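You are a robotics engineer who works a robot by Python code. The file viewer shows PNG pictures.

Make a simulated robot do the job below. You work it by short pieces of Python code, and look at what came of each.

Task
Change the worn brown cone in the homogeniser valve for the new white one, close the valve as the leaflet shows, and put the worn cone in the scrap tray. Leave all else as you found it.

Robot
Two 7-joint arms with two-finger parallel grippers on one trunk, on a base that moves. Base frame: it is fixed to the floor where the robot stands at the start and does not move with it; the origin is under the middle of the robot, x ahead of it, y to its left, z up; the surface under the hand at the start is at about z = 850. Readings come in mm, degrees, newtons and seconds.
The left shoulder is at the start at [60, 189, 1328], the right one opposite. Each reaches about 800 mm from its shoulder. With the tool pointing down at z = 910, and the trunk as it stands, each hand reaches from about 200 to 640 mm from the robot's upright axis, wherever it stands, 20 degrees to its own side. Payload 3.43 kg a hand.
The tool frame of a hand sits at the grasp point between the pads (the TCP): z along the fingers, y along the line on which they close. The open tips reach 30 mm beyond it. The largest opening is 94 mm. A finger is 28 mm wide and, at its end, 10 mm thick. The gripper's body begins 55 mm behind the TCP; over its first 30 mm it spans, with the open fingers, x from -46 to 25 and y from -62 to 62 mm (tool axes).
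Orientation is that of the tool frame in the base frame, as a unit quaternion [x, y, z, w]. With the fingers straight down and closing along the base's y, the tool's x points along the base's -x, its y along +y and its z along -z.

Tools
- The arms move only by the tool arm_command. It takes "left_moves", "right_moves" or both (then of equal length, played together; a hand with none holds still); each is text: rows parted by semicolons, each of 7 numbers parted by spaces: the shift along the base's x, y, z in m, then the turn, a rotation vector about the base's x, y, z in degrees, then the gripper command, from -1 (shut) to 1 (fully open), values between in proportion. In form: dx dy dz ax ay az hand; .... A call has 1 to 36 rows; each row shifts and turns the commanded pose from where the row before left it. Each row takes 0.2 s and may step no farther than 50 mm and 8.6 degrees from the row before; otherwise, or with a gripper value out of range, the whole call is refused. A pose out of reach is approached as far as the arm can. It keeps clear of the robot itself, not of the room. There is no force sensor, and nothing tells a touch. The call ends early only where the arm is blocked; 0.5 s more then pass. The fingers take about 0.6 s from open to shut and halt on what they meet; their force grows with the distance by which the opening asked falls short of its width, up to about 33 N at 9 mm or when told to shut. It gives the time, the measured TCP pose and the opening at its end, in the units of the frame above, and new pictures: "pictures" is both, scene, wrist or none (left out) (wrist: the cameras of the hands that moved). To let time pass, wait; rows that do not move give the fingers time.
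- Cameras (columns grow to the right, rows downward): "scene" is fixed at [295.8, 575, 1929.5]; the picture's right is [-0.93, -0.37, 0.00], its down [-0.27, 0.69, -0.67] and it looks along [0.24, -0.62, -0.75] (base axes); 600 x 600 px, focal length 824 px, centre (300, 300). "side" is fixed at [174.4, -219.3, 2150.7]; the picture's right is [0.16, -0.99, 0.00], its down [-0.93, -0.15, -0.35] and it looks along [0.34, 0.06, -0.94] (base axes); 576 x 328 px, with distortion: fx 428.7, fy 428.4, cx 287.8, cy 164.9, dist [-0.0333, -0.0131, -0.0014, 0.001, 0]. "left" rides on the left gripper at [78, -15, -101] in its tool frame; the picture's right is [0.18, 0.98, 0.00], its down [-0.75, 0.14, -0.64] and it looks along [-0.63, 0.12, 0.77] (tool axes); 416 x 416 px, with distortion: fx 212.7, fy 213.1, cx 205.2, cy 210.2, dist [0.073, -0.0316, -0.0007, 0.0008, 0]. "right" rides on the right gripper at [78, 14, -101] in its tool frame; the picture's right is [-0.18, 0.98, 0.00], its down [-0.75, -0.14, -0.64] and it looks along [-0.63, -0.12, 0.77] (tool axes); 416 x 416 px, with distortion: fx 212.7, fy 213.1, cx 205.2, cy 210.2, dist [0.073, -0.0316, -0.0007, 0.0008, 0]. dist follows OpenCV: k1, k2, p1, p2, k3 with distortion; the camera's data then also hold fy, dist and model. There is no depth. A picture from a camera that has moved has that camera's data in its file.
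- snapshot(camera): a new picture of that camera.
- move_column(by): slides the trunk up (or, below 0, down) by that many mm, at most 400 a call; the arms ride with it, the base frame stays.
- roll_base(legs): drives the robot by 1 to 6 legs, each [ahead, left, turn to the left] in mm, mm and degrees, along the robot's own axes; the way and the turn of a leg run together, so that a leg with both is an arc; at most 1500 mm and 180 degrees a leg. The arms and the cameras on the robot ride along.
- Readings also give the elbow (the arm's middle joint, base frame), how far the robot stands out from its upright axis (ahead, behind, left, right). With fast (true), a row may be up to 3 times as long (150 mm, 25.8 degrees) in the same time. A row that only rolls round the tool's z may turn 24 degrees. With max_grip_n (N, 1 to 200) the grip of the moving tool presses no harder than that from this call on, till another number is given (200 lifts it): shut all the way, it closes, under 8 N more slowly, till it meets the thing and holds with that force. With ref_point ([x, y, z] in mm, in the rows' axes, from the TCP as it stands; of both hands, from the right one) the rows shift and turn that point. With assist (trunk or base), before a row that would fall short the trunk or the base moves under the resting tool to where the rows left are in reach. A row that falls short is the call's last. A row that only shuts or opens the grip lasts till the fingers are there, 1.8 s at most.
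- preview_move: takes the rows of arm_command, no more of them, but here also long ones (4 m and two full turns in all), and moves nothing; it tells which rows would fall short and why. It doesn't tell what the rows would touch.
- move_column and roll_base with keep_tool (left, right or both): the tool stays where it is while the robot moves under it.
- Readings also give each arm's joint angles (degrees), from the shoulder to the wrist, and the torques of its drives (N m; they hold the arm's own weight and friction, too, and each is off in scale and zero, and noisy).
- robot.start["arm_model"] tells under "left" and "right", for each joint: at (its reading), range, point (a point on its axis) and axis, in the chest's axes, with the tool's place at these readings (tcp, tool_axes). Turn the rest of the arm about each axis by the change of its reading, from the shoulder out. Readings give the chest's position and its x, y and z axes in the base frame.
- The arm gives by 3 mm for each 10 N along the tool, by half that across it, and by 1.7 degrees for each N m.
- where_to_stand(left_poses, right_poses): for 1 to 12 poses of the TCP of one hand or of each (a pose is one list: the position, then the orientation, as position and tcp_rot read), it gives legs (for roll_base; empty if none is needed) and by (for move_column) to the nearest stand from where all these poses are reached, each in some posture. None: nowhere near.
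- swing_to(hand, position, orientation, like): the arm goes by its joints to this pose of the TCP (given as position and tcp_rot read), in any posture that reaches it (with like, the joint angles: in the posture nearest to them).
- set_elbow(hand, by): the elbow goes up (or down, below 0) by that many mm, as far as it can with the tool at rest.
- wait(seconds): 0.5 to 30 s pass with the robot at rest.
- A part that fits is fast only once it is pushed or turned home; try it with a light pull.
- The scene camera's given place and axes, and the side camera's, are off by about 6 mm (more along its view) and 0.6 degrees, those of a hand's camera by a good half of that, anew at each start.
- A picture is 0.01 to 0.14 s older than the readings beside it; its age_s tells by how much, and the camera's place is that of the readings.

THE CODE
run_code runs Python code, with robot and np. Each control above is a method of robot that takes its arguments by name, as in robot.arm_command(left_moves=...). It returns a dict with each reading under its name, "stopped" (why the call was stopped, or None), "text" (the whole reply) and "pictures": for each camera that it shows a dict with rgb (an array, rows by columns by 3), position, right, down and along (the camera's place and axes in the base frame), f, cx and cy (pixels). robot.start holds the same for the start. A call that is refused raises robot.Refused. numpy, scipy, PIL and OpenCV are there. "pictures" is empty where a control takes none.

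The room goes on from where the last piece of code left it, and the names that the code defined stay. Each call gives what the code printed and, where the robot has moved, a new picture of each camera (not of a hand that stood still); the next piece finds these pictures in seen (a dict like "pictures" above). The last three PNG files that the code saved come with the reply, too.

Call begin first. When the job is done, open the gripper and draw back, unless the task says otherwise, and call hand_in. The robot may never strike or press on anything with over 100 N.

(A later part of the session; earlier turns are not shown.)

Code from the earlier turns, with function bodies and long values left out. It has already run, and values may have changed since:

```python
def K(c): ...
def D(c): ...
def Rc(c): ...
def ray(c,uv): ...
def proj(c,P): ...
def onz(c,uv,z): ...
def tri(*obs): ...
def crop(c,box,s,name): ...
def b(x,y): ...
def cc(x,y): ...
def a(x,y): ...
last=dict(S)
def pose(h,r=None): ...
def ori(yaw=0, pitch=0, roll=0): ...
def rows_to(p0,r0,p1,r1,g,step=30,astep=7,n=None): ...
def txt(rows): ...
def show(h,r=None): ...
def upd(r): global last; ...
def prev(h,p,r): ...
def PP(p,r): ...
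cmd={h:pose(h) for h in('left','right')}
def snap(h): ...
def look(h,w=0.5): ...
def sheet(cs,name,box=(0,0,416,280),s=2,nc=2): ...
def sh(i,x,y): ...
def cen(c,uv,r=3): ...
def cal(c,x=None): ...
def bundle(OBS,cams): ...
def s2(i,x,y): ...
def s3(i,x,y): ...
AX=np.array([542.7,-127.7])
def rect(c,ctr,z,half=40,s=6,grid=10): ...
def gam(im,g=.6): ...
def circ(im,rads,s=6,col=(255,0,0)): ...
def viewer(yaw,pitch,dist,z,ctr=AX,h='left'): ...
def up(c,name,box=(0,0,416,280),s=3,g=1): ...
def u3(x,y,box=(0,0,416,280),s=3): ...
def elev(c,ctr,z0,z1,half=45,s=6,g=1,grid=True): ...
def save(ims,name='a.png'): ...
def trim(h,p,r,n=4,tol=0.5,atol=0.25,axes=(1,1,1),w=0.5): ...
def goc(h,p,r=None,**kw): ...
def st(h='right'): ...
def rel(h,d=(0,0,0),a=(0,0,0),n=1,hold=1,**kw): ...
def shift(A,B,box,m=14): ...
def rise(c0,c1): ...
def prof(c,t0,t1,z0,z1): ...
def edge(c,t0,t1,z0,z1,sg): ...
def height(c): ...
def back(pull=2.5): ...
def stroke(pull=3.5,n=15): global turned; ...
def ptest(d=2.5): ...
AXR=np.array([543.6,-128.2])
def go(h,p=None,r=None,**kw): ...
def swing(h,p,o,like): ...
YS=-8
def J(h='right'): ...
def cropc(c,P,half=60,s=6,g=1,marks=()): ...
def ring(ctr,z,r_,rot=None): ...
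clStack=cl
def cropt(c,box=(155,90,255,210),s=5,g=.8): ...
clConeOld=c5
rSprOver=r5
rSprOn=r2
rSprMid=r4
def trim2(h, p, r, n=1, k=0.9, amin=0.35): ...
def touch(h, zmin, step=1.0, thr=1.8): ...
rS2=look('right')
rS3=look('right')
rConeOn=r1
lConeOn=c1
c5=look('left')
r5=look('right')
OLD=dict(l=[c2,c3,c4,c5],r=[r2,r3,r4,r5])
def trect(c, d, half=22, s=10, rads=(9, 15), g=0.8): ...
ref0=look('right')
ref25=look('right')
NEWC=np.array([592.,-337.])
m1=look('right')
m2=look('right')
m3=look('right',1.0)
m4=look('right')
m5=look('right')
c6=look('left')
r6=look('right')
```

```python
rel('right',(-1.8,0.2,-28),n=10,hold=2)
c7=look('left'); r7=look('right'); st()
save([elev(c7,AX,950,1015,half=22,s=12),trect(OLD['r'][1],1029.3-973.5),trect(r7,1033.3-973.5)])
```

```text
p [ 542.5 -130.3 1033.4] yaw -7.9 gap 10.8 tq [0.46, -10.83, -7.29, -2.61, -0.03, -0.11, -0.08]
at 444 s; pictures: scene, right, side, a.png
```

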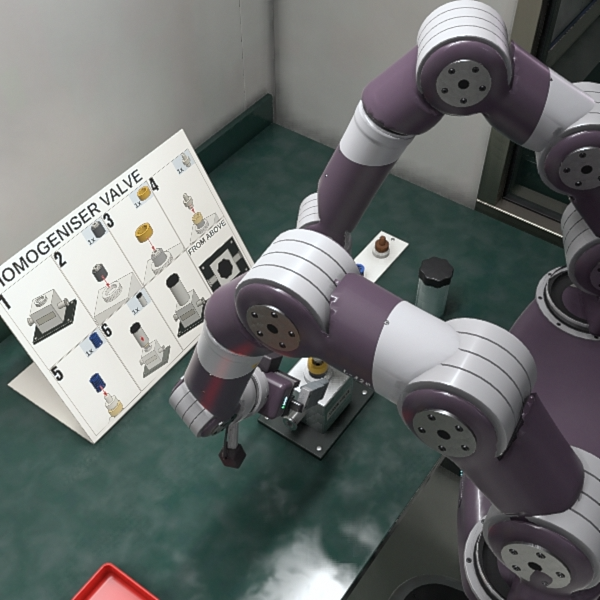

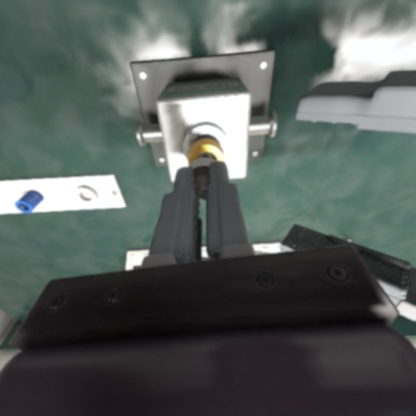

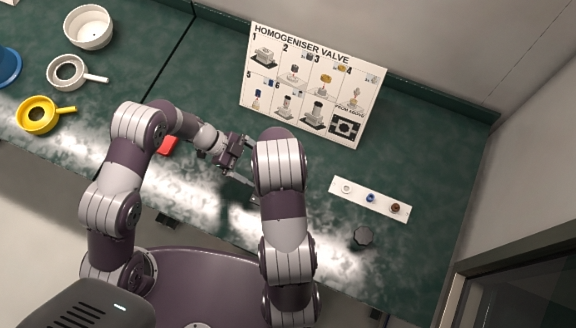

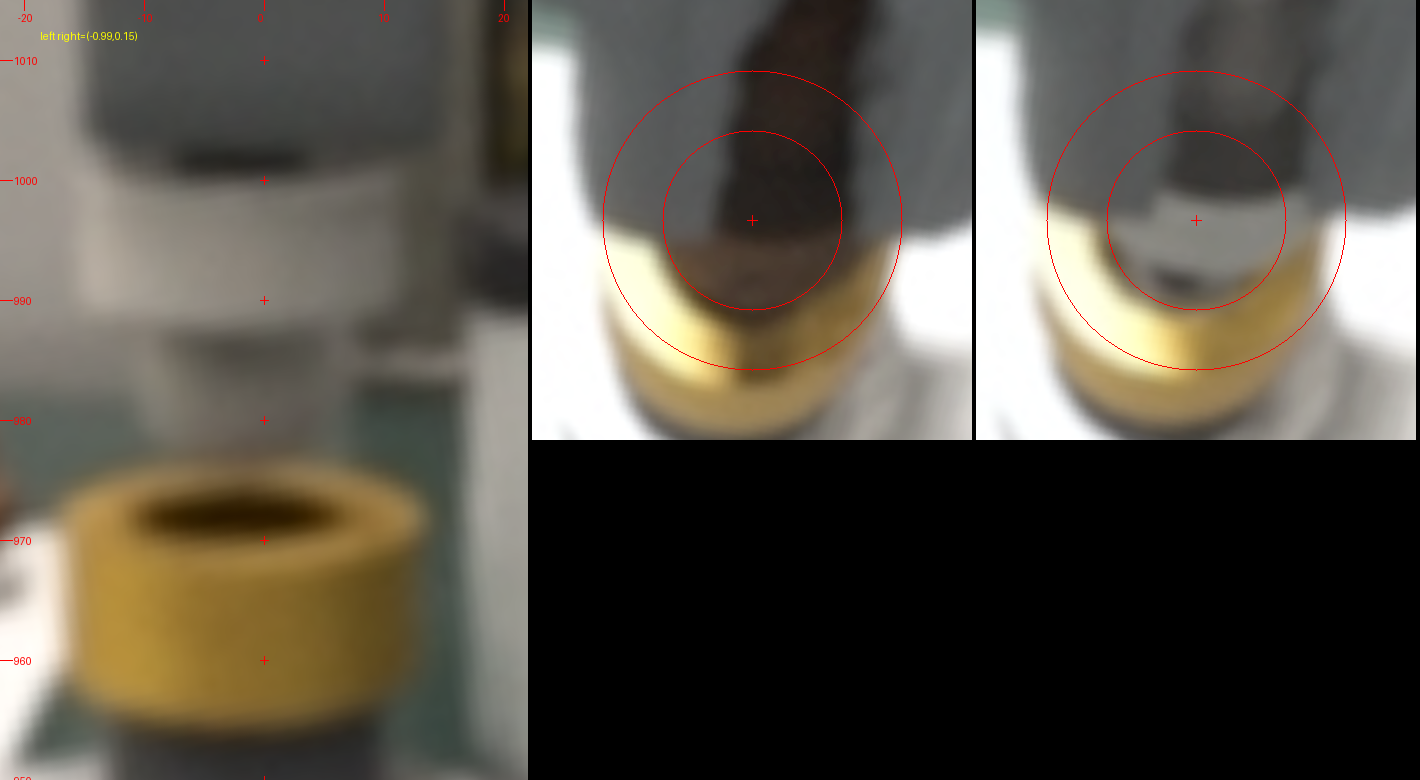

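```python
rel('right',(0,0.9,-2),n=2,hold=2); r8=look('right'); st()
print(touch('right',1016))
c9=look('left'); r9=look('right'); st()
save([elev(lConeOn,AX,950,1015,half=22,s=9),elev(c9,AX,950,1015,half=22,s=9),trect(r8,1031.3-973.5),trect(r9,1019-973.5)])
```

```text
p [ 541.3 -128.8 1031.7] yaw -7.9 gap 10.8 tq [0.33, -10.95, -7.14, -2.65, -0.05, -0.1, -0.05] 
cmd 1030.5 p [ 541.8 -128.7 1029.8] yaw -7.9 gap 10.8 tq [0.26, -11.09, -7.37, -2.46, 0.0, -0.1, -0.06] 
cmd 1029.5 p [ 541.6 -128.  1028.7] yaw -7.9 gap 10.8 tq [0.32, -11.61, -7.24, -2.53, -0.02, -0.11, -0.04] 
cmd 1028.5 p [ 542.4 -127.  1027.5] yaw -7.9 gap 10.8 tq [0.33, -11.07, -7.15, -2.62, -0.03, -0.08, -0.1] 
cmd 1027.5 p [ 541.1 -127.5 1026.3] yaw -7.9 gap 10.8 tq [0.44, -11.33, -7.21, -2.79, 0.02, -0.12, -0.07] 
cmd 1026.5 p [ 541.5 -128.  1026.4] yaw -7.9 gap 10.8 tq [0.3, -11.23, -7.53, -2.37, -0.02, -0.1, 0.04] 
cmd 1025.5 p [ 541.4 -128.  1026.4] yaw -7.9 gap 10.8 tq [0.44, -11.05, -7.1, -2.38, -0.03, -0.08, -0.03] 
True
p [ 541.4 -128.  1026.4] yaw -7.9 gap 10.8 tq [0.12, -11.32, -7.17, -2.59, 0.02, -0.1, -0.07]
at 450 s; pictures: scene, right, side, a.png
```

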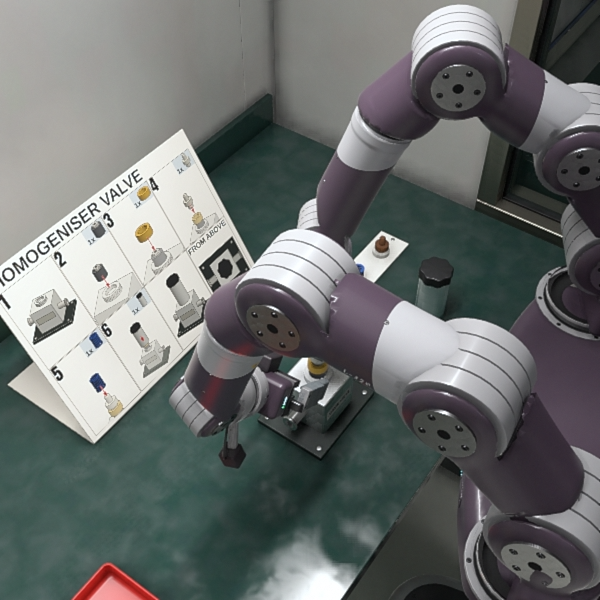

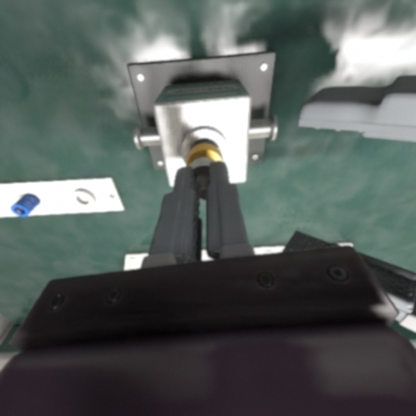

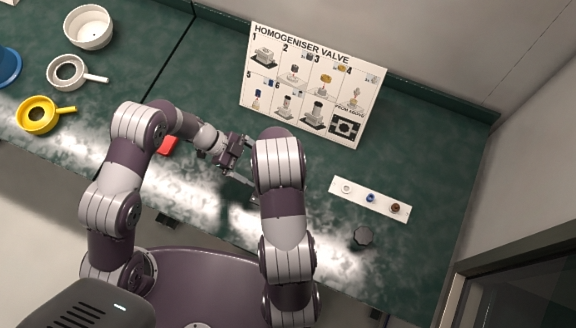

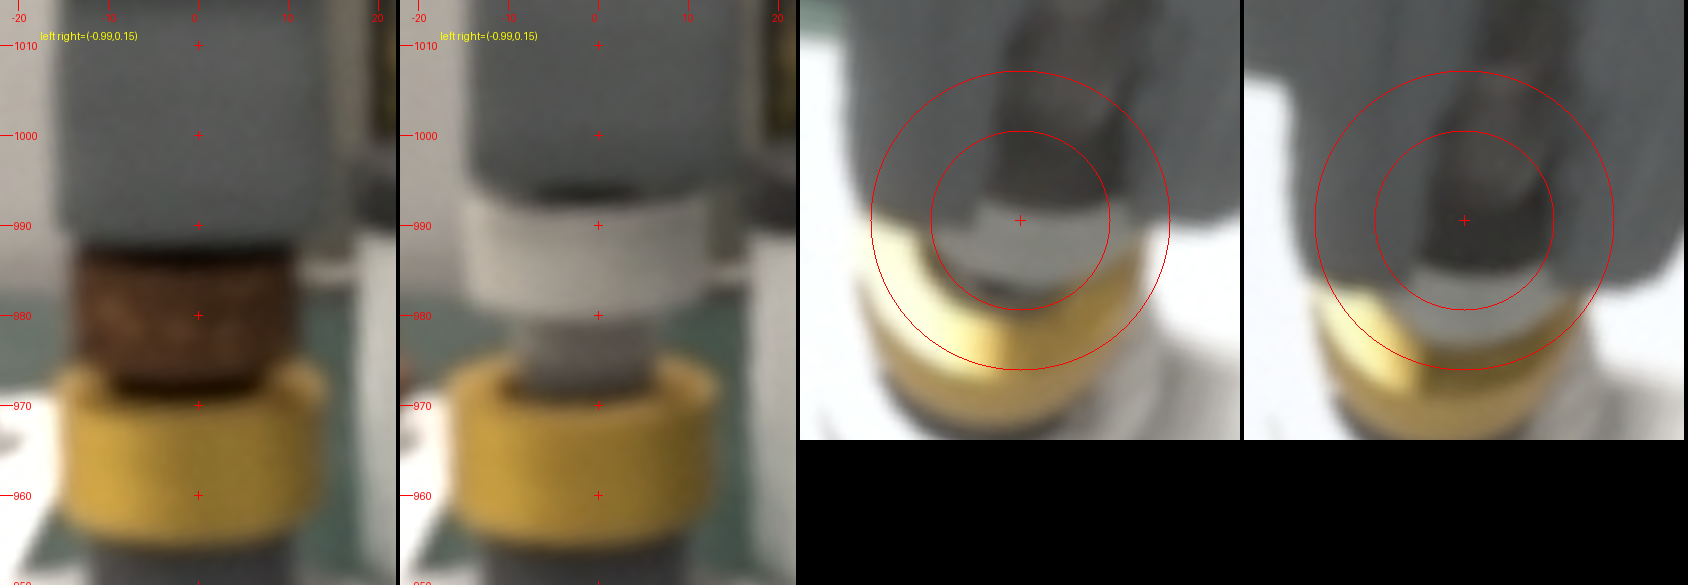

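```python
def tq(h='right'):
    t=last[h+'_joint torques']; return t[1]+t[2]
def press(h,zmin,step=1.0,dT=2.2):
    T0=tq(h); Ts=[T0]
    while cmd[h][0][2]>zmin:
        rel(h,(0,0,-step),hold=2); print('cmd %.1f dT %.1f'%(cmd[h][0][2],tq(h)-np.median(Ts)),end=' '); st(h)
        if tq(h)-np.median(Ts)>dT: return True
        if len(Ts)<3: Ts.append(tq(h))
    return False
print(press('right',1015.6))
c9=look('left'); r9=look('right'); st()
save([elev(lConeOn,AX,950,1015,half=22,s=9),elev(c9,AX,950,1015,half=22,s=9),cropt(rConeOn),cropt(r9)])
```

```text
cmd 1024.5 dT -0.1 p [ 541.2 -126.6 1023.8] yaw -7.9 gap 10.8 tq [0.1, -11.22, -7.39, -2.46, -0.01, -0.1, -0.06] 
cmd 1023.5 dT -0.2 p [ 541.7 -126.8 1023.9] yaw -7.9 gap 10.8 tq [0.61, -11.38, -7.39, -2.84, 0.0, -0.08, -0.03] 
cmd 1022.5 dT 0.1 p [ 541.7 -126.8 1023.9] yaw -7.9 gap 10.8 tq [0.55, -11.09, -7.41, -2.54, -0.03, -0.09, -0.01] 
cmd 1021.5 dT -0.2 p [ 541.4 -128.5 1022.5] yaw -7.9 gap 10.8 tq [0.18, -11.35, -7.43, -2.45, -0.03, -0.1, -0.05] 
cmd 1020.5 dT 0.2 p [ 540.4 -127.9 1020.5] yaw -7.9 gap 10.8 tq [0.3, -11.08, -7.29, -2.66, -0.11, -0.09, -0.05] 
cmd 1019.5 dT -0.1 p [ 542.3 -126.9 1019.3] yaw -7.9 gap 10.8 tq [-0.09, -11.27, -7.49, -2.34, -0.08, -0.16, -0.03] 
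cmd 1018.5 dT 0.6 p [ 540.5 -128.9 1018.5] yaw -7.9 gap 10.8 tq [0.05, -10.75, -7.22, -2.53, -0.11, -0.1, 0.01] 
cmd 1017.5 dT 1.9 p [ 540.4 -128.6 1018.4] yaw -7.9 gap 10.8 tq [0.0, -10.4, -6.26, -1.96, -0.05, -0.07, -0.02] 
cmd 1016.5 dT 4.7 p [ 540.5 -128.6 1018.3] yaw -7.9 gap 10.8 tq [0.18, -8.56, -5.32, -1.78, -0.04, -0.2, -0.08] 
True
p [ 540.6 -128.6 1018.3] yaw -7.9 gap 10.8 tq [0.5, -8.41, -5.45, -1.51, -0.04, -0.26, -0.02]
at 458 s; pictures: scene, right, side, a.png
```

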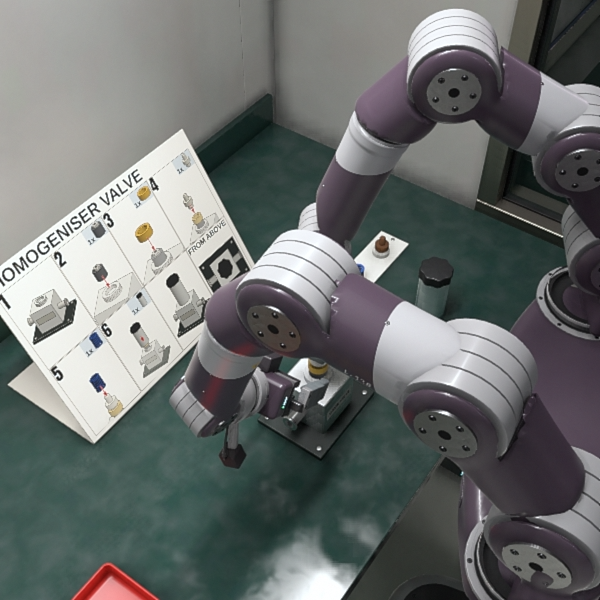

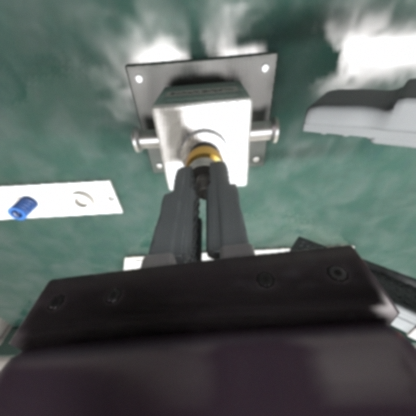

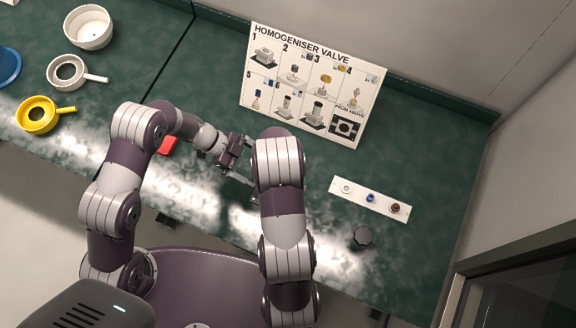

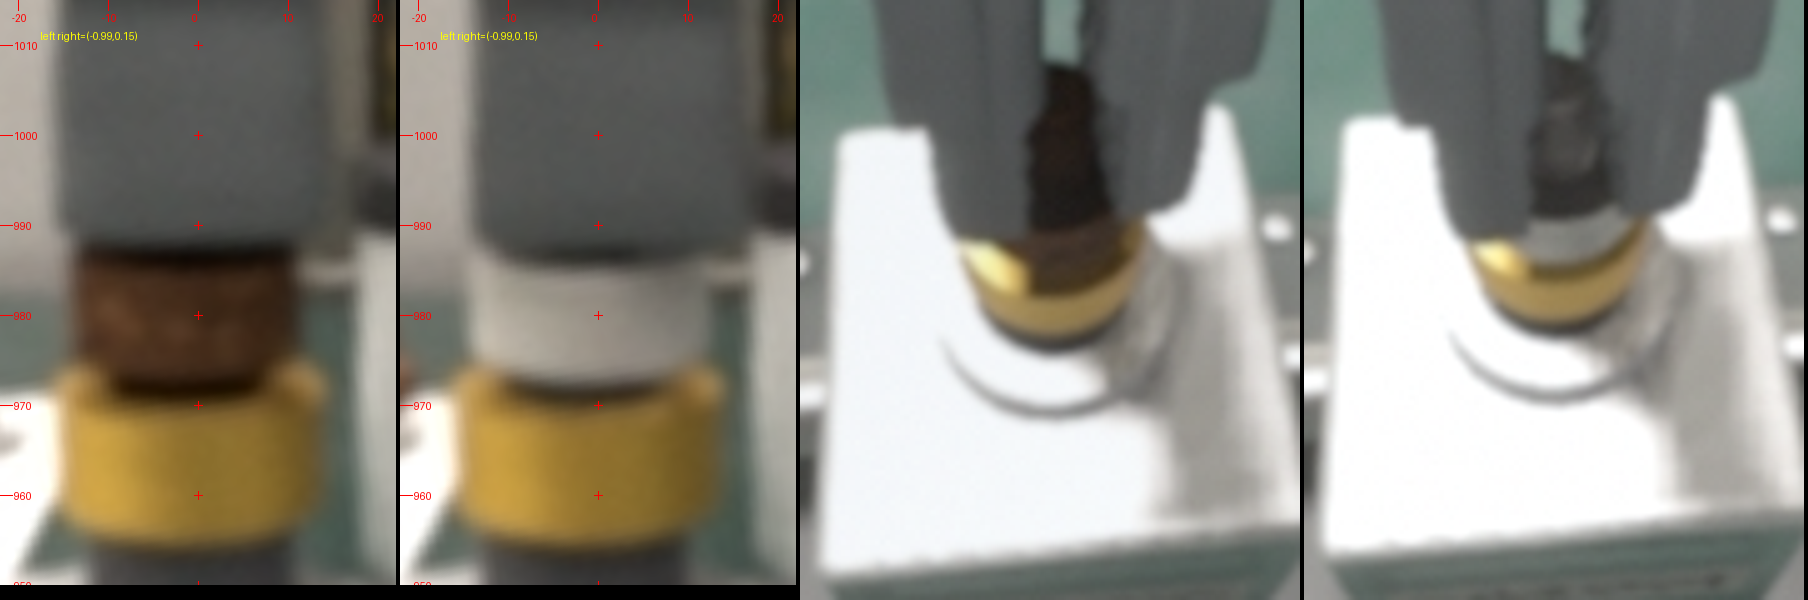

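```python
rel('right',(0,0,1.8),hold=2); st()
go('right',g=-0.55); go('right',g=-0.05); upd(robot.wait(seconds=0.5))
rel('right',(0,0,40),n=8,hold=2)
c10=look('left'); r10=look('right'); st()
save([elev(clConeOld,AX,935,1015,half=22,s=9),elev(c10,AX,935,1015,half=22,s=9),cropt(r10)])
```

```text
p [ 540.7 -128.7 1018.4] yaw -7.9 gap 10.8 tq [0.54, -10.23, -6.58, -2.25, -0.13, -0.16, 0.01] 
right t 459.3 p [ 542.1 -128.5 1018.3] err [ 0.4 -0.6  0. ] rerr [ 0.3 -0.   0.2] gap 20.9 stop None
right t 459.9 p [ 540.8 -128.5 1018.4] err [-0.9 -0.6  0.1] rerr [ 0.3 -0.   0.2] gap 44.9 stop None
p [ 542.6 -127.  1057.2] yaw -7.8 gap 44.9 tq [0.29, -10.28, -7.42, -2.57, -0.03, -0.09, -0.07]
at 464 s; pictures: scene, right, side, a.png
```

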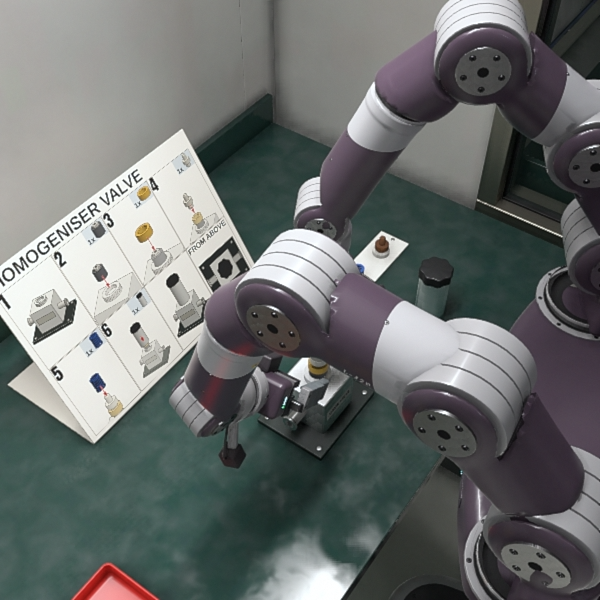

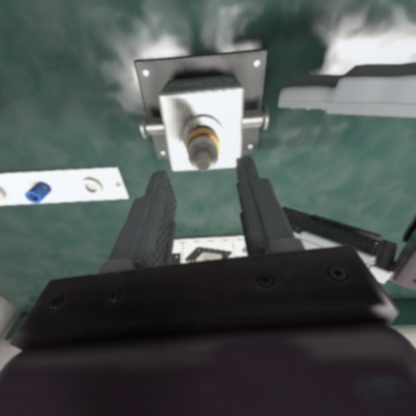

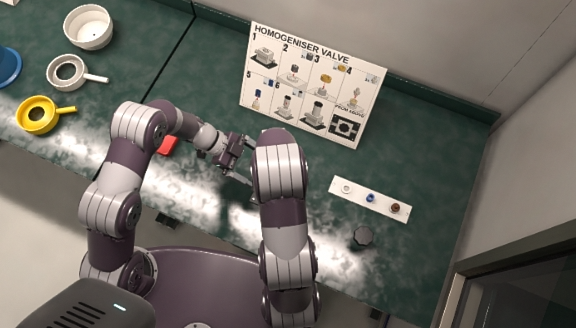

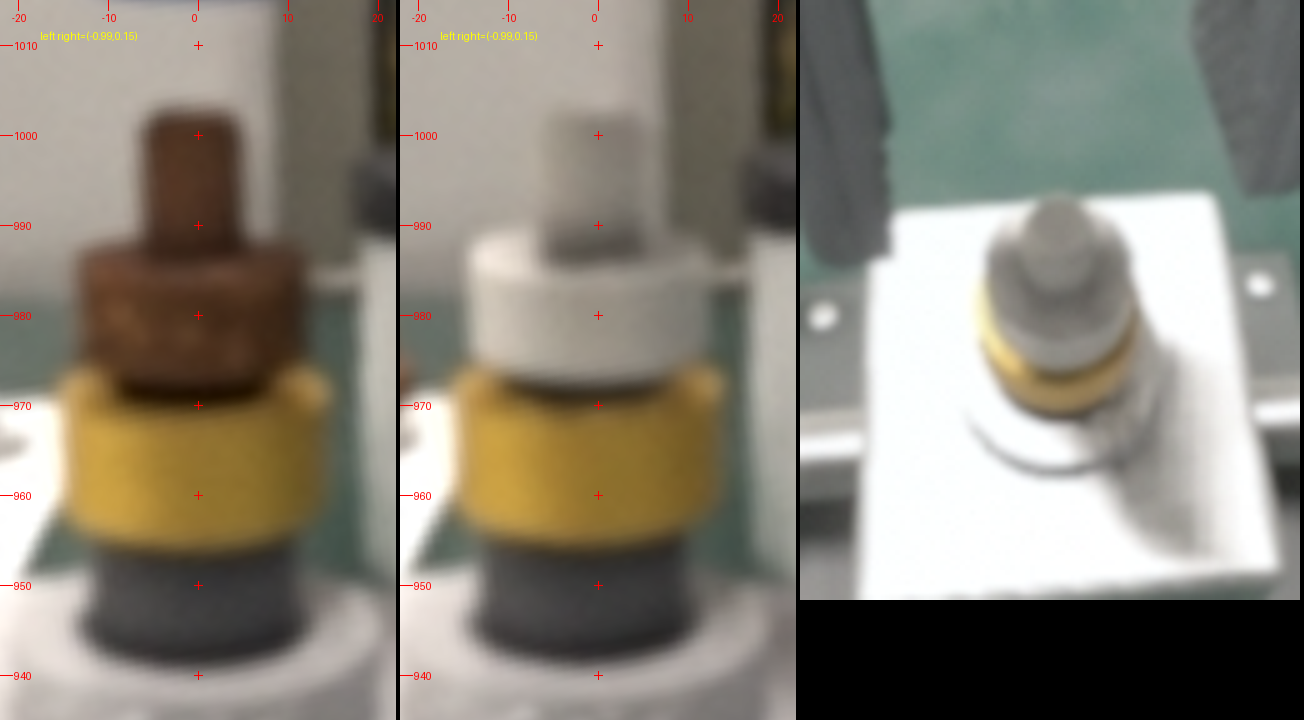

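```python
go('right',[565,-300,1060],step=20); go('right',[572,-413,990],step=20); go('right',[572,-413,938.5],step=12); trim2('right',[572,-413,938.5],ori(YS))
s1=look('right'); st()
rel('right',(0,0,-43.5),n=10,hold=2); s2_=look('right'); st()
save([trect(rS3,938-884.5,rads=(6.5,10.5)),trect(s1,938-884.5,rads=(6.5,10.5)),trect(rS2,10.5,rads=(6.5,10.5)),trect(s2_,10.5,rads=(6.5,10.5))])
```

```text
right t 466.0 p [ 564.8 -299.1 1060.7] err [-0.2  0.9  0.7] rerr [ 0.1 -0.1  0.2] gap 44.9 stop None
right t 467.8 p [ 573.1 -415.   988.7] err [ 1.1 -2.  -1.3] rerr [ 0.2 -0.1  0.2] gap 44.9 stop None
right t 469.4 p [ 571.8 -414.5  936.7] err [-0.2 -1.5 -1.8] rerr [ 0.1 -0.1  0.2] gap 44.9 stop None
right t 470.6 p [ 572.8 -412.3  939.3] err [0.8 0.7 0.8] rerr [ 0.1 -0.1  0.2] gap 44.9 stop None
p [ 572.7 -412.3  939.3] yaw -7.8 gap 44.9 tq [-0.02, -13.94, -8.25, -2.67, -0.06, -0.09, -0.05] 
p [ 573.8 -413.6  896.3] yaw -7.8 gap 44.9 tq [0.49, -14.41, -7.7, -2.11, -0.09, -0.09, -0.04]
at 474 s; pictures: scene, right, side, a.png
```

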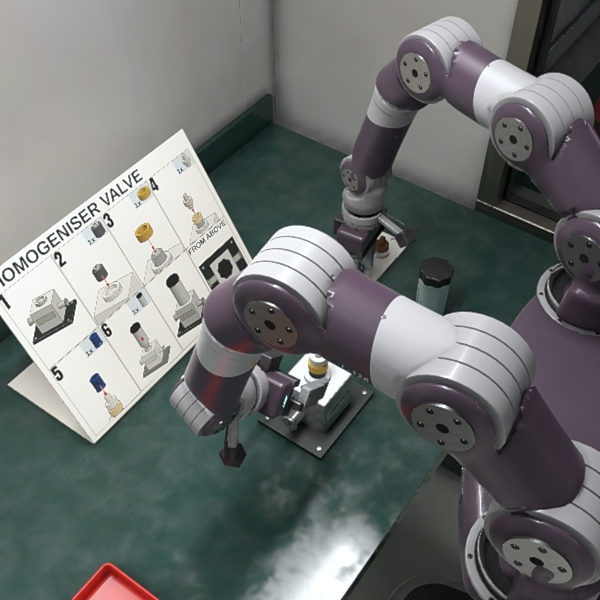

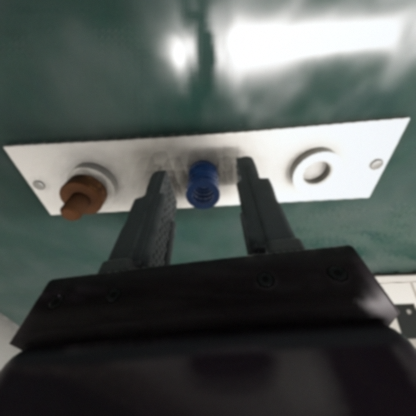

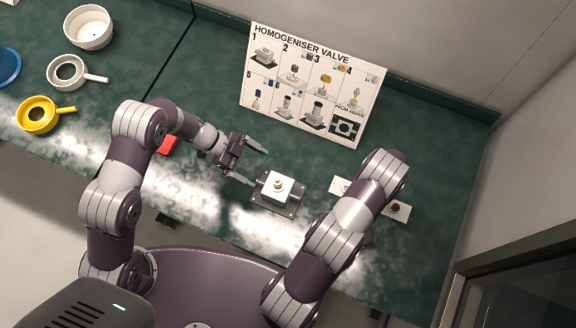

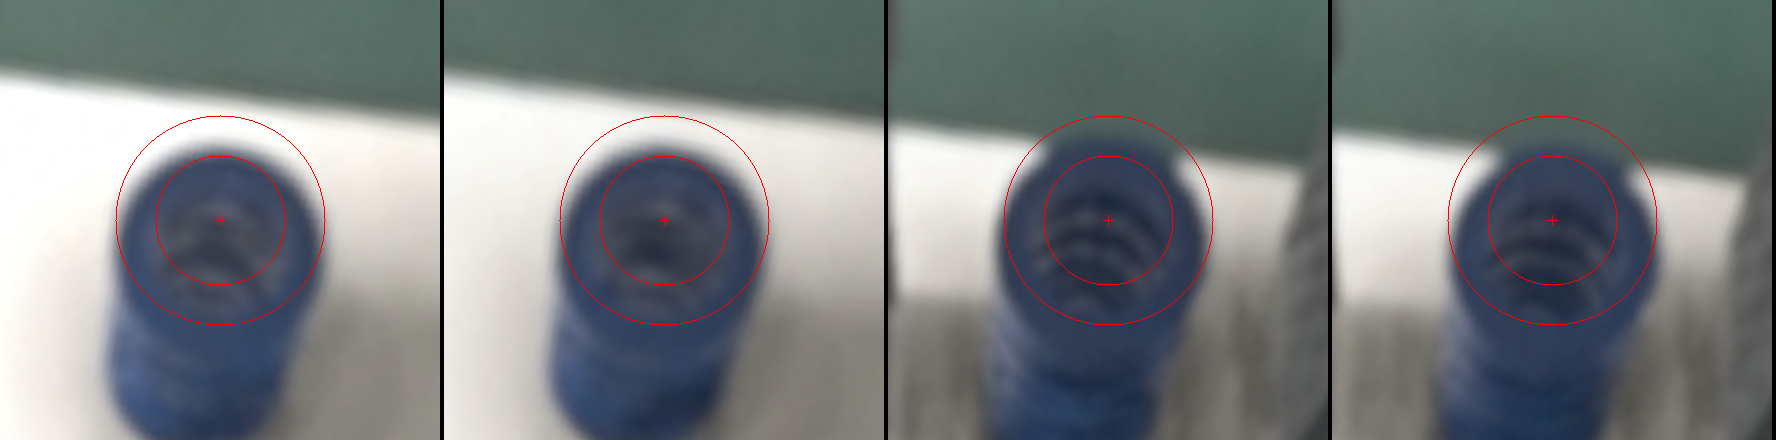

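```python
rel('right',(-0.4,-0.8,0),hold=2); go('right',g=-0.35)
go('right',g=-1,max_grip_n=12); s3_=look('right',1.0); st()
rel('right',(0,0,40),n=8); st()
go('right',[572,-400,990],step=20); go('right',[565,-300,1060],step=20); go('right',[543,-129,1072],step=15); go('right',[543,-129,1055],step=6); trim2('right',[543,-129,1055],ori(YS)); J()
c11=look('left'); r11=look('right'); st()
save([elev(clConeOld,AX,955,1035,half=22,s=9),elev(c11,AX,955,1035,half=22,s=9),trect(rSprOver,1055.3-987,rads=(12.5,15)),trect(r11,1055.3-987,rads=(12.5,15))])
save([cropt(rSprOver),cropt(r11)],'b.png')
```

```text
right t 475.7 p [ 572.9 -413.   895.8] err [1.3 0.8 0.8] rerr [0.2 0.1 0.3] gap 32.3 stop None
right t 477.2 p [ 572.4 -412.7  895.3] err [0.8 1.1 0.3] rerr [ 0.3 -0.3  0.3] gap 21.2 stop None
p [ 570.9 -412.8  896.1] yaw -7.8 gap 21.2 tq [0.6, -13.66, -7.64, -1.98, -0.02, 0.01, -0.03] 
p [ 572.3 -411.1  935.8] yaw -7.8 gap 21.2 tq [0.56, -13.44, -8.26, -2.82, -0.05, -0.03, -0.06] 
right t 481.2 p [ 570.7 -399.1  991.8] err [-1.3  0.9  1.8] rerr [ 0.2 -0.2  0.2] gap 21.2 stop None
right t 483.2 p [ 565.  -298.3 1059.7] err [ 0.   1.7 -0.3] rerr [ 0.1 -0.2  0.1] gap 21.2 stop None
right t 486.1 p [ 545.1 -129.2 1073.4] err [ 2.1 -0.2  1.4] rerr [ 0.1 -0.1  0.2] gap 21.2 stop None
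right t 487.1 p [ 545.  -129.  1056.4] err [2.  0.  1.4] rerr [ 0.1 -0.1  0.2] gap 21.2 stop None
right t 488.0 p [ 541.6 -127.4 1054.9] err [-1.4  1.6 -0.1] rerr [ 0.1 -0.1  0.2] gap 21.2 stop None
[-15.7, 21.5, 21.0, 111.5, 0.1, 25.8, 23.3] [395.6, -167.5, 1486.7] [154.6, -30.5, 1246.4] [ 541.6 -127.4 1054.9]
p [ 541.7 -127.4 1055. ] yaw -7.8 gap 21.2 tq [0.19, -10.46, -7.55, -2.86, -0.05, -0.09, -0.05]
at 489 s; pictures: scene, right, side, a.png, b.png
```

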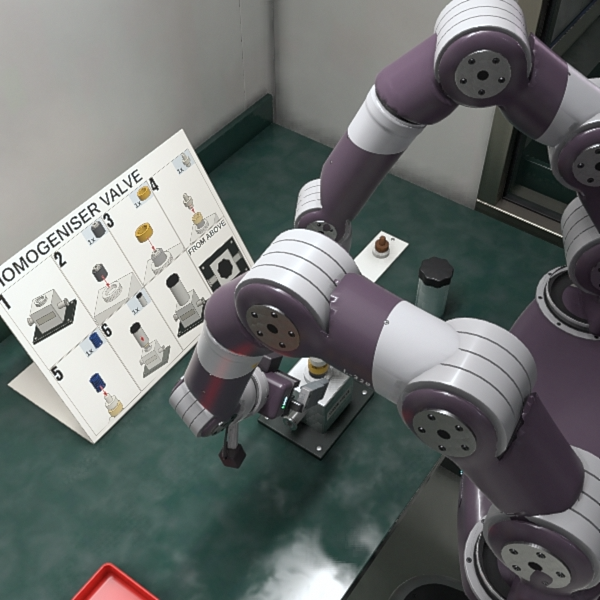

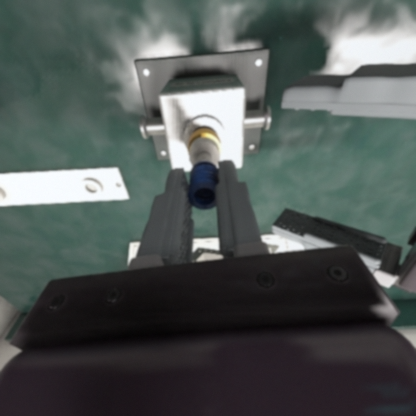

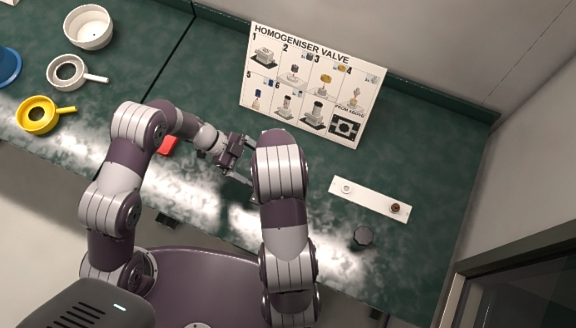

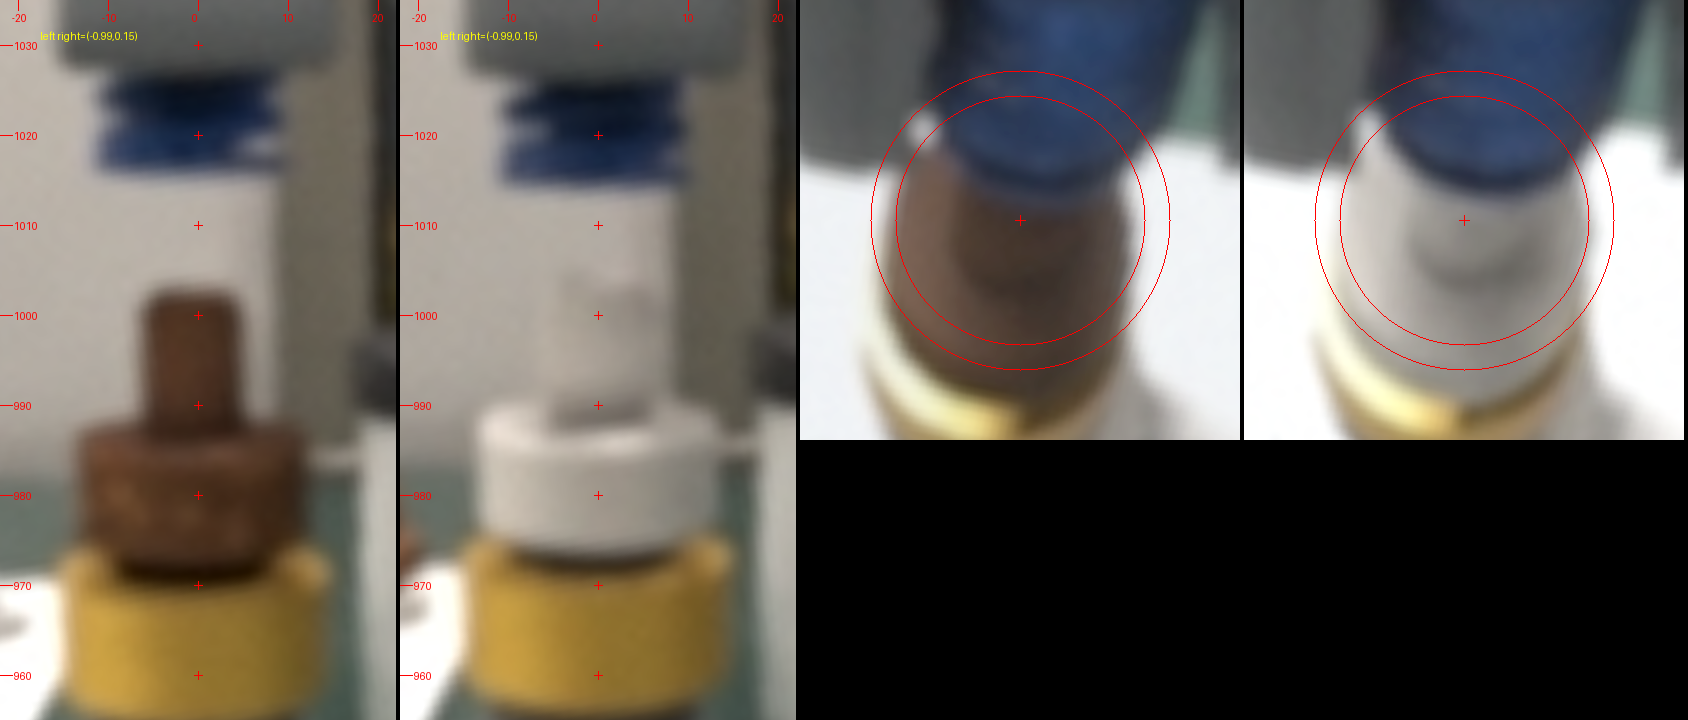

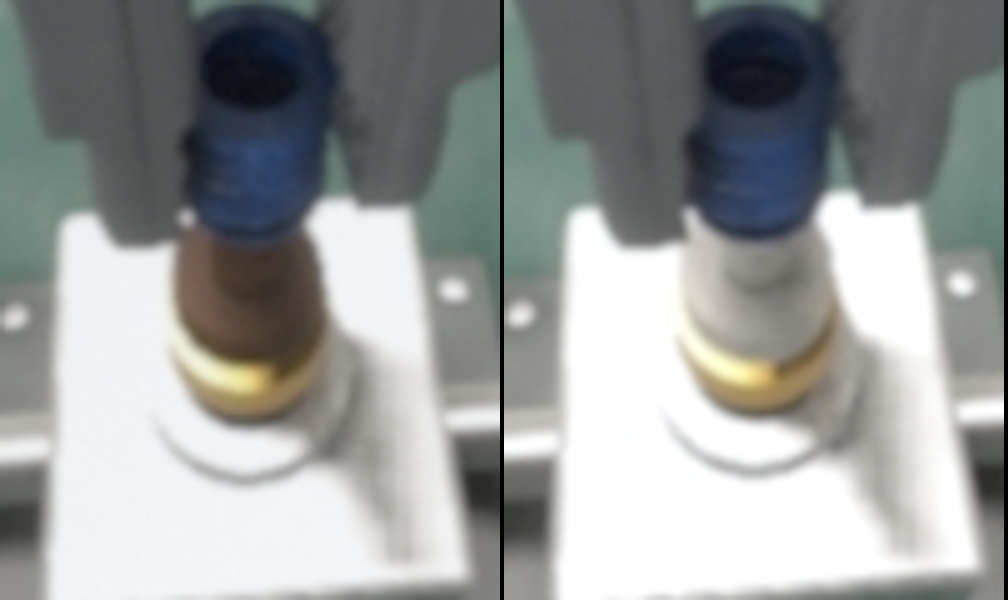

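```python
rel('right',(-0.3,-0.4,-9),n=5,hold=2)
c12=look('left'); r12=look('right'); st()
save([elev(c12,AX,955,1035,half=22,s=9),trect(rSprMid,1041.6-987,rads=(12.5,15)),trect(r12,1045-987,rads=(12.5,15))])
```

```text
p [ 540.8 -128.1 1044.6] yaw -7.8 gap 21.2 tq [0.05, -10.59, -7.45, -2.8, -0.04, -0.1, -0.03]
at 492 s; pictures: scene, right, side, a.png
```

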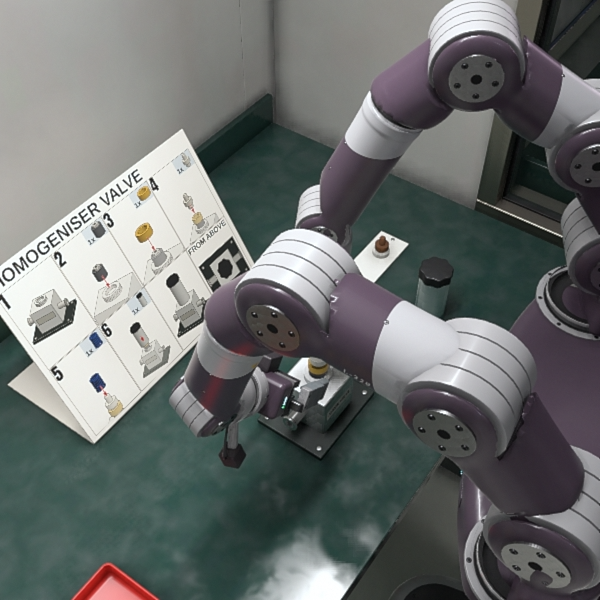

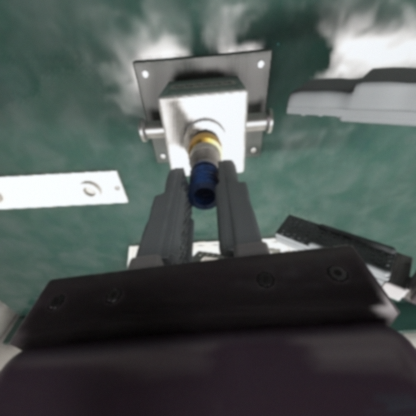

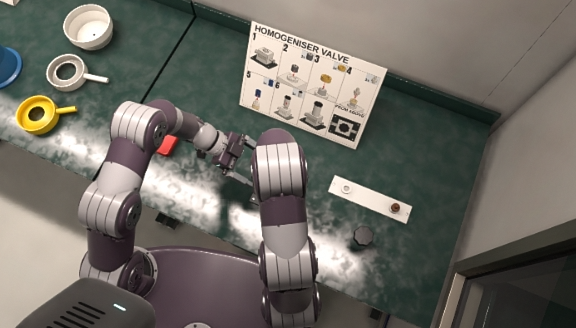

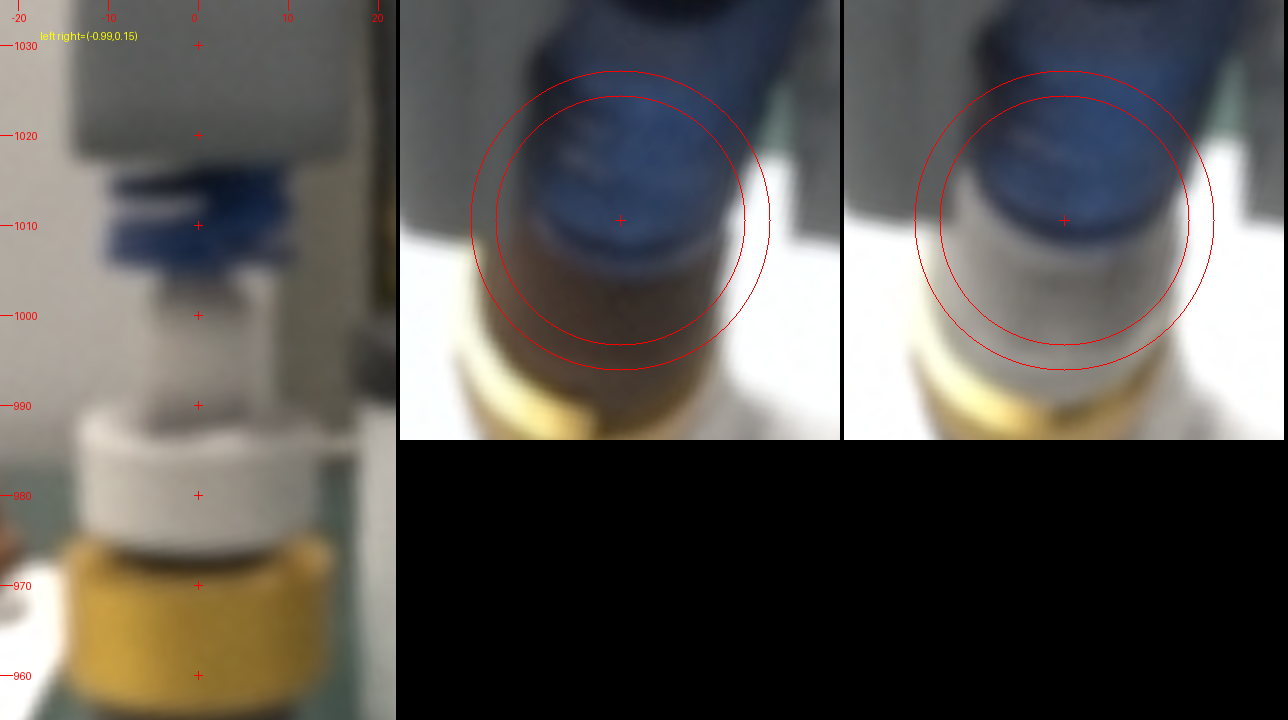

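```python
rel('right',(0.2,-0.4,-1),hold=2); st()
print(press('right',1024.5))
c13=look('left'); r13=look('right'); st()
save([elev(c13,AX,955,1035,half=22,s=9),cropt(rSprOn),cropt(r13)])
```

```text
p [ 540.  -128.8 1045.2] yaw -7.8 gap 21.2 tq [-0.08, -10.72, -7.76, -2.63, -0.09, -0.06, -0.06] 
cmd 1044.0 dT 0.6 p [ 541.6 -129.3 1042.4] yaw -7.8 gap 21.2 tq [0.35, -10.68, -7.17, -2.54, -0.02, -0.13, -0.06] 
cmd 1043.0 dT -0.1 p [ 541.5 -129.3 1042.5] yaw -7.8 gap 21.2 tq [0.39, -10.7, -7.57, -2.64, -0.04, -0.11, -0.03] 
cmd 1042.0 dT 0.8 p [ 540.2 -129.  1040.9] yaw -7.8 gap 21.2 tq [0.45, -10.46, -7.01, -2.84, -0.06, -0.05, -0.05] 
cmd 1041.0 dT 0.2 p [ 541.6 -130.1 1040. ] yaw -7.8 gap 21.2 tq [0.27, -10.48, -7.63, -2.98, -0.02, -0.09, -0.07] 
cmd 1040.0 dT 0.0 p [ 541.3 -131.1 1039.6] yaw -7.8 gap 21.2 tq [0.31, -10.76, -7.5, -2.73, -0.03, -0.08, -0.05] 
cmd 1039.0 dT 0.3 p [ 541.2 -131.4 1040.9] yaw -7.8 gap 21.2 tq [0.2, -10.5, -7.47, -2.32, -0.05, -0.13, -0.03] 
cmd 1038.0 dT -0.1 p [ 539.9 -129.3 1039.1] yaw -7.8 gap 21.2 tq [0.11, -10.7, -7.7, -2.67, -0.07, -0.08, -0.01] 
cmd 1037.0 dT -0.1 p [ 541.8 -130.3 1036.7] yaw -7.8 gap 21.2 tq [0.21, -11.06, -7.35, -2.59, -0.06, -0.15, -0.03] 
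cmd 1036.0 dT -0.1 p [ 541.  -130.1 1036.4] yaw -7.8 gap 21.2 tq [0.55, -10.89, -7.45, -2.56, 0.03, -0.07, -0.07] 
cmd 1035.0 dT 0.1 p [ 540.7 -128.6 1034.7] yaw -7.8 gap 21.2 tq [0.2, -10.59, -7.6, -2.66, -0.05, -0.07, -0.05] 
cmd 1034.0 dT 0.2 p [ 541.2 -128.8 1033.7] yaw -7.8 gap 21.2 tq [0.49, -10.78, -7.24, -2.69, -0.04, -0.07, -0.07] 
cmd 1033.0 dT -0.4 p [ 541.4 -129.  1033.3] yaw -7.8 gap 21.2 tq [0.06, -11.24, -7.44, -2.64, -0.03, -0.09, -0.06] 
cmd 1032.0 dT 0.1 p [ 540.5 -128.5 1030.7] yaw -7.8 gap 21.2 tq [0.71, -10.77, -7.37, -2.89, -0.05, -0.1, -0.06] 
cmd 1031.0 dT -0.2 p [ 540.6 -129.3 1031.8] yaw -7.8 gap 21.2 tq [0.56, -10.88, -7.63, -2.48, -0.03, -0.09, 0.02] 
cmd 1030.0 dT 0.1 p [ 541.4 -129.2 1030.5] yaw -7.8 gap 21.2 tq [0.37, -10.95, -7.25, -2.17, -0.04, -0.05, -0.02] 
cmd 1029.0 dT -0.2 p [ 540.6 -128.8 1029.2] yaw -7.8 gap 21.2 tq [0.39, -11.13, -7.3, -2.33, -0.06, -0.08, -0.02] 
cmd 1028.0 dT -0.4 p [ 542.2 -128.4 1029.1] yaw -7.8 gap 21.2 tq [0.44, -11.3, -7.41, -2.42, -0.01, -0.13, -0.05] 
cmd 1027.0 dT 0.0 p [ 541.5 -128.7 1027. ] yaw -7.8 gap 21.2 tq [0.42, -10.86, -7.37, -2.35, -0.08, -0.13, -0.07] 
cmd 1026.0 dT 2.3 p [ 541.4 -128.4 1026.9] yaw -7.9 gap 21.2 tq [0.26, -9.5, -6.43, -2.35, -0.04, -0.15, -0.01] 
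True
p [ 541.4 -128.2 1026.9] yaw -7.9 gap 21.2 tq [0.22, -9.18, -6.2, -1.94, 0.02, -0.22, -0.04]
at 507 s; pictures: scene, right, side, a.png
```

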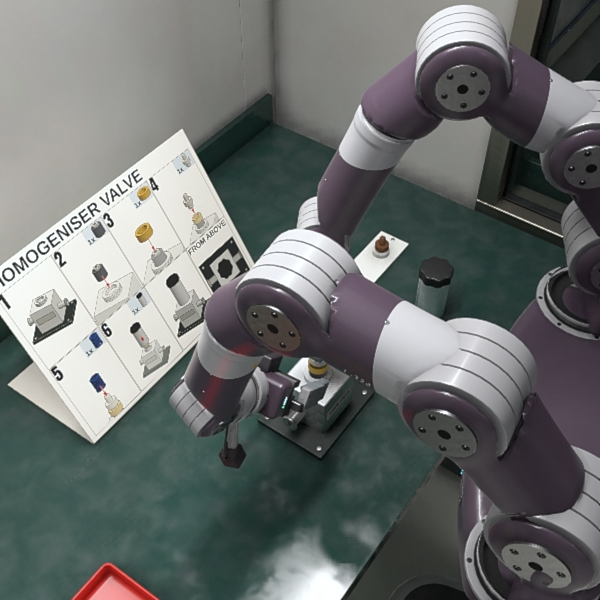

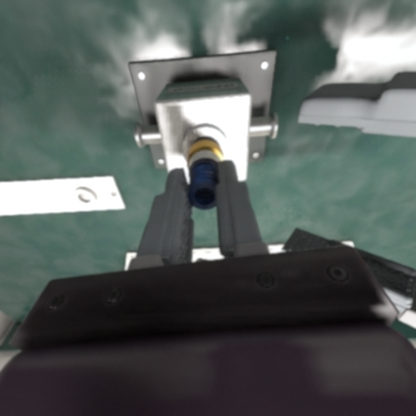

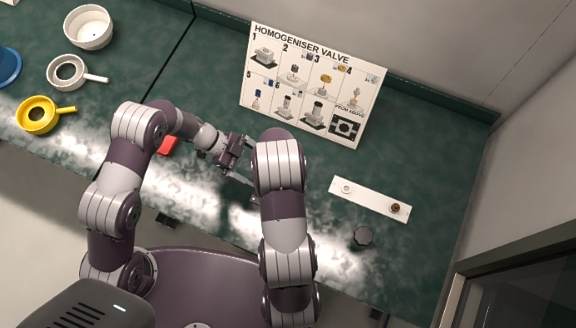

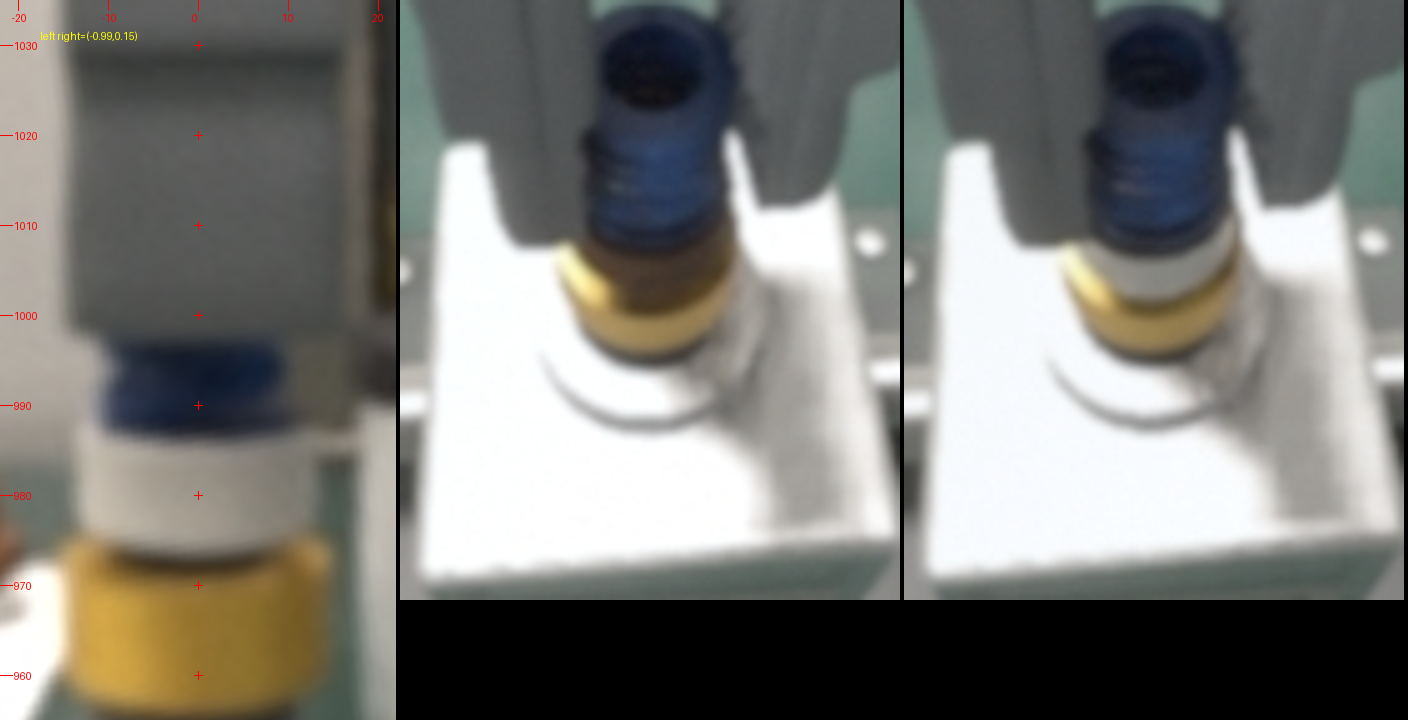

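```python
rel('right',(0,0,1),hold=2)
go('right',g=-0.35); go('right',g=0.05); upd(robot.wait(seconds=0.5))
rel('right',(0,0,45),n=9,hold=2)
c14=look('left'); r14=look('right'); st()
save([elev(clStack,AX,925,1025,half=25,s=8),elev(c14,AX,925,1025,half=25,s=8),cropt(r14)])
go('right',[545,-260,1070],step=20); go('right',[520,-370,1030],ori(-1.5),step=20,g=0.8); J()
r=upd(robot.move_column(by=-85,keep_tool='both')); print(r['stopped']); J(); J('left')
```

```text
right t 508.0 p [ 540.8 -128.6 1027.2] err [-2.1  1.2  0.2] rerr [ 0.2 -0.2  0.2] gap 30.0 stop None
right t 508.6 p [ 541.  -128.9 1027.5] err [-1.9  0.9  0.5] rerr [ 0.2 -0.1  0.2] gap 49.0 stop None
p [ 541.2 -128.3 1072.1] yaw -7.8 gap 49.0 tq [0.49, -10.04, -7.57, -3.28, -0.07, -0.11, -0.03] 
right t 514.2 p [ 542.4 -260.3 1070. ] err [-2.6 -0.3  0. ] rerr [ 0.4 -0.1  0.1] gap 49.0 stop None
right t 516.0 p [ 517.1 -367.7 1029.1] err [-2.9  2.3 -0.9] rerr [-0.  -0.3  0.2] gap 84.2 stop None
[25.8, 23.5, 24.4, 110.4, 0.7, 21.3, -25.3] [395.7, -311.6, 1474.7] [153.7, -30.2, 1247.1] [ 517.1 -367.7 1029.1]
None
[25.7, 13.4, 26.2, 108.6, 0.3, 31.3, -24.9] [356.6, -288.6, 1448.5] [154.4, -31.1, 1192.4] [ 516.9 -366.9 1030.1]
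[-7.5, 34.5, 20.0, 100.8, 69.0, 55.1, -149.4] [447.7, 127.9, 1391.4] [154.4, -31.1, 1192.4] [ 568.1  -48.8 1024. ]
at 518 s; pictures: scene, right, side, a.png
```

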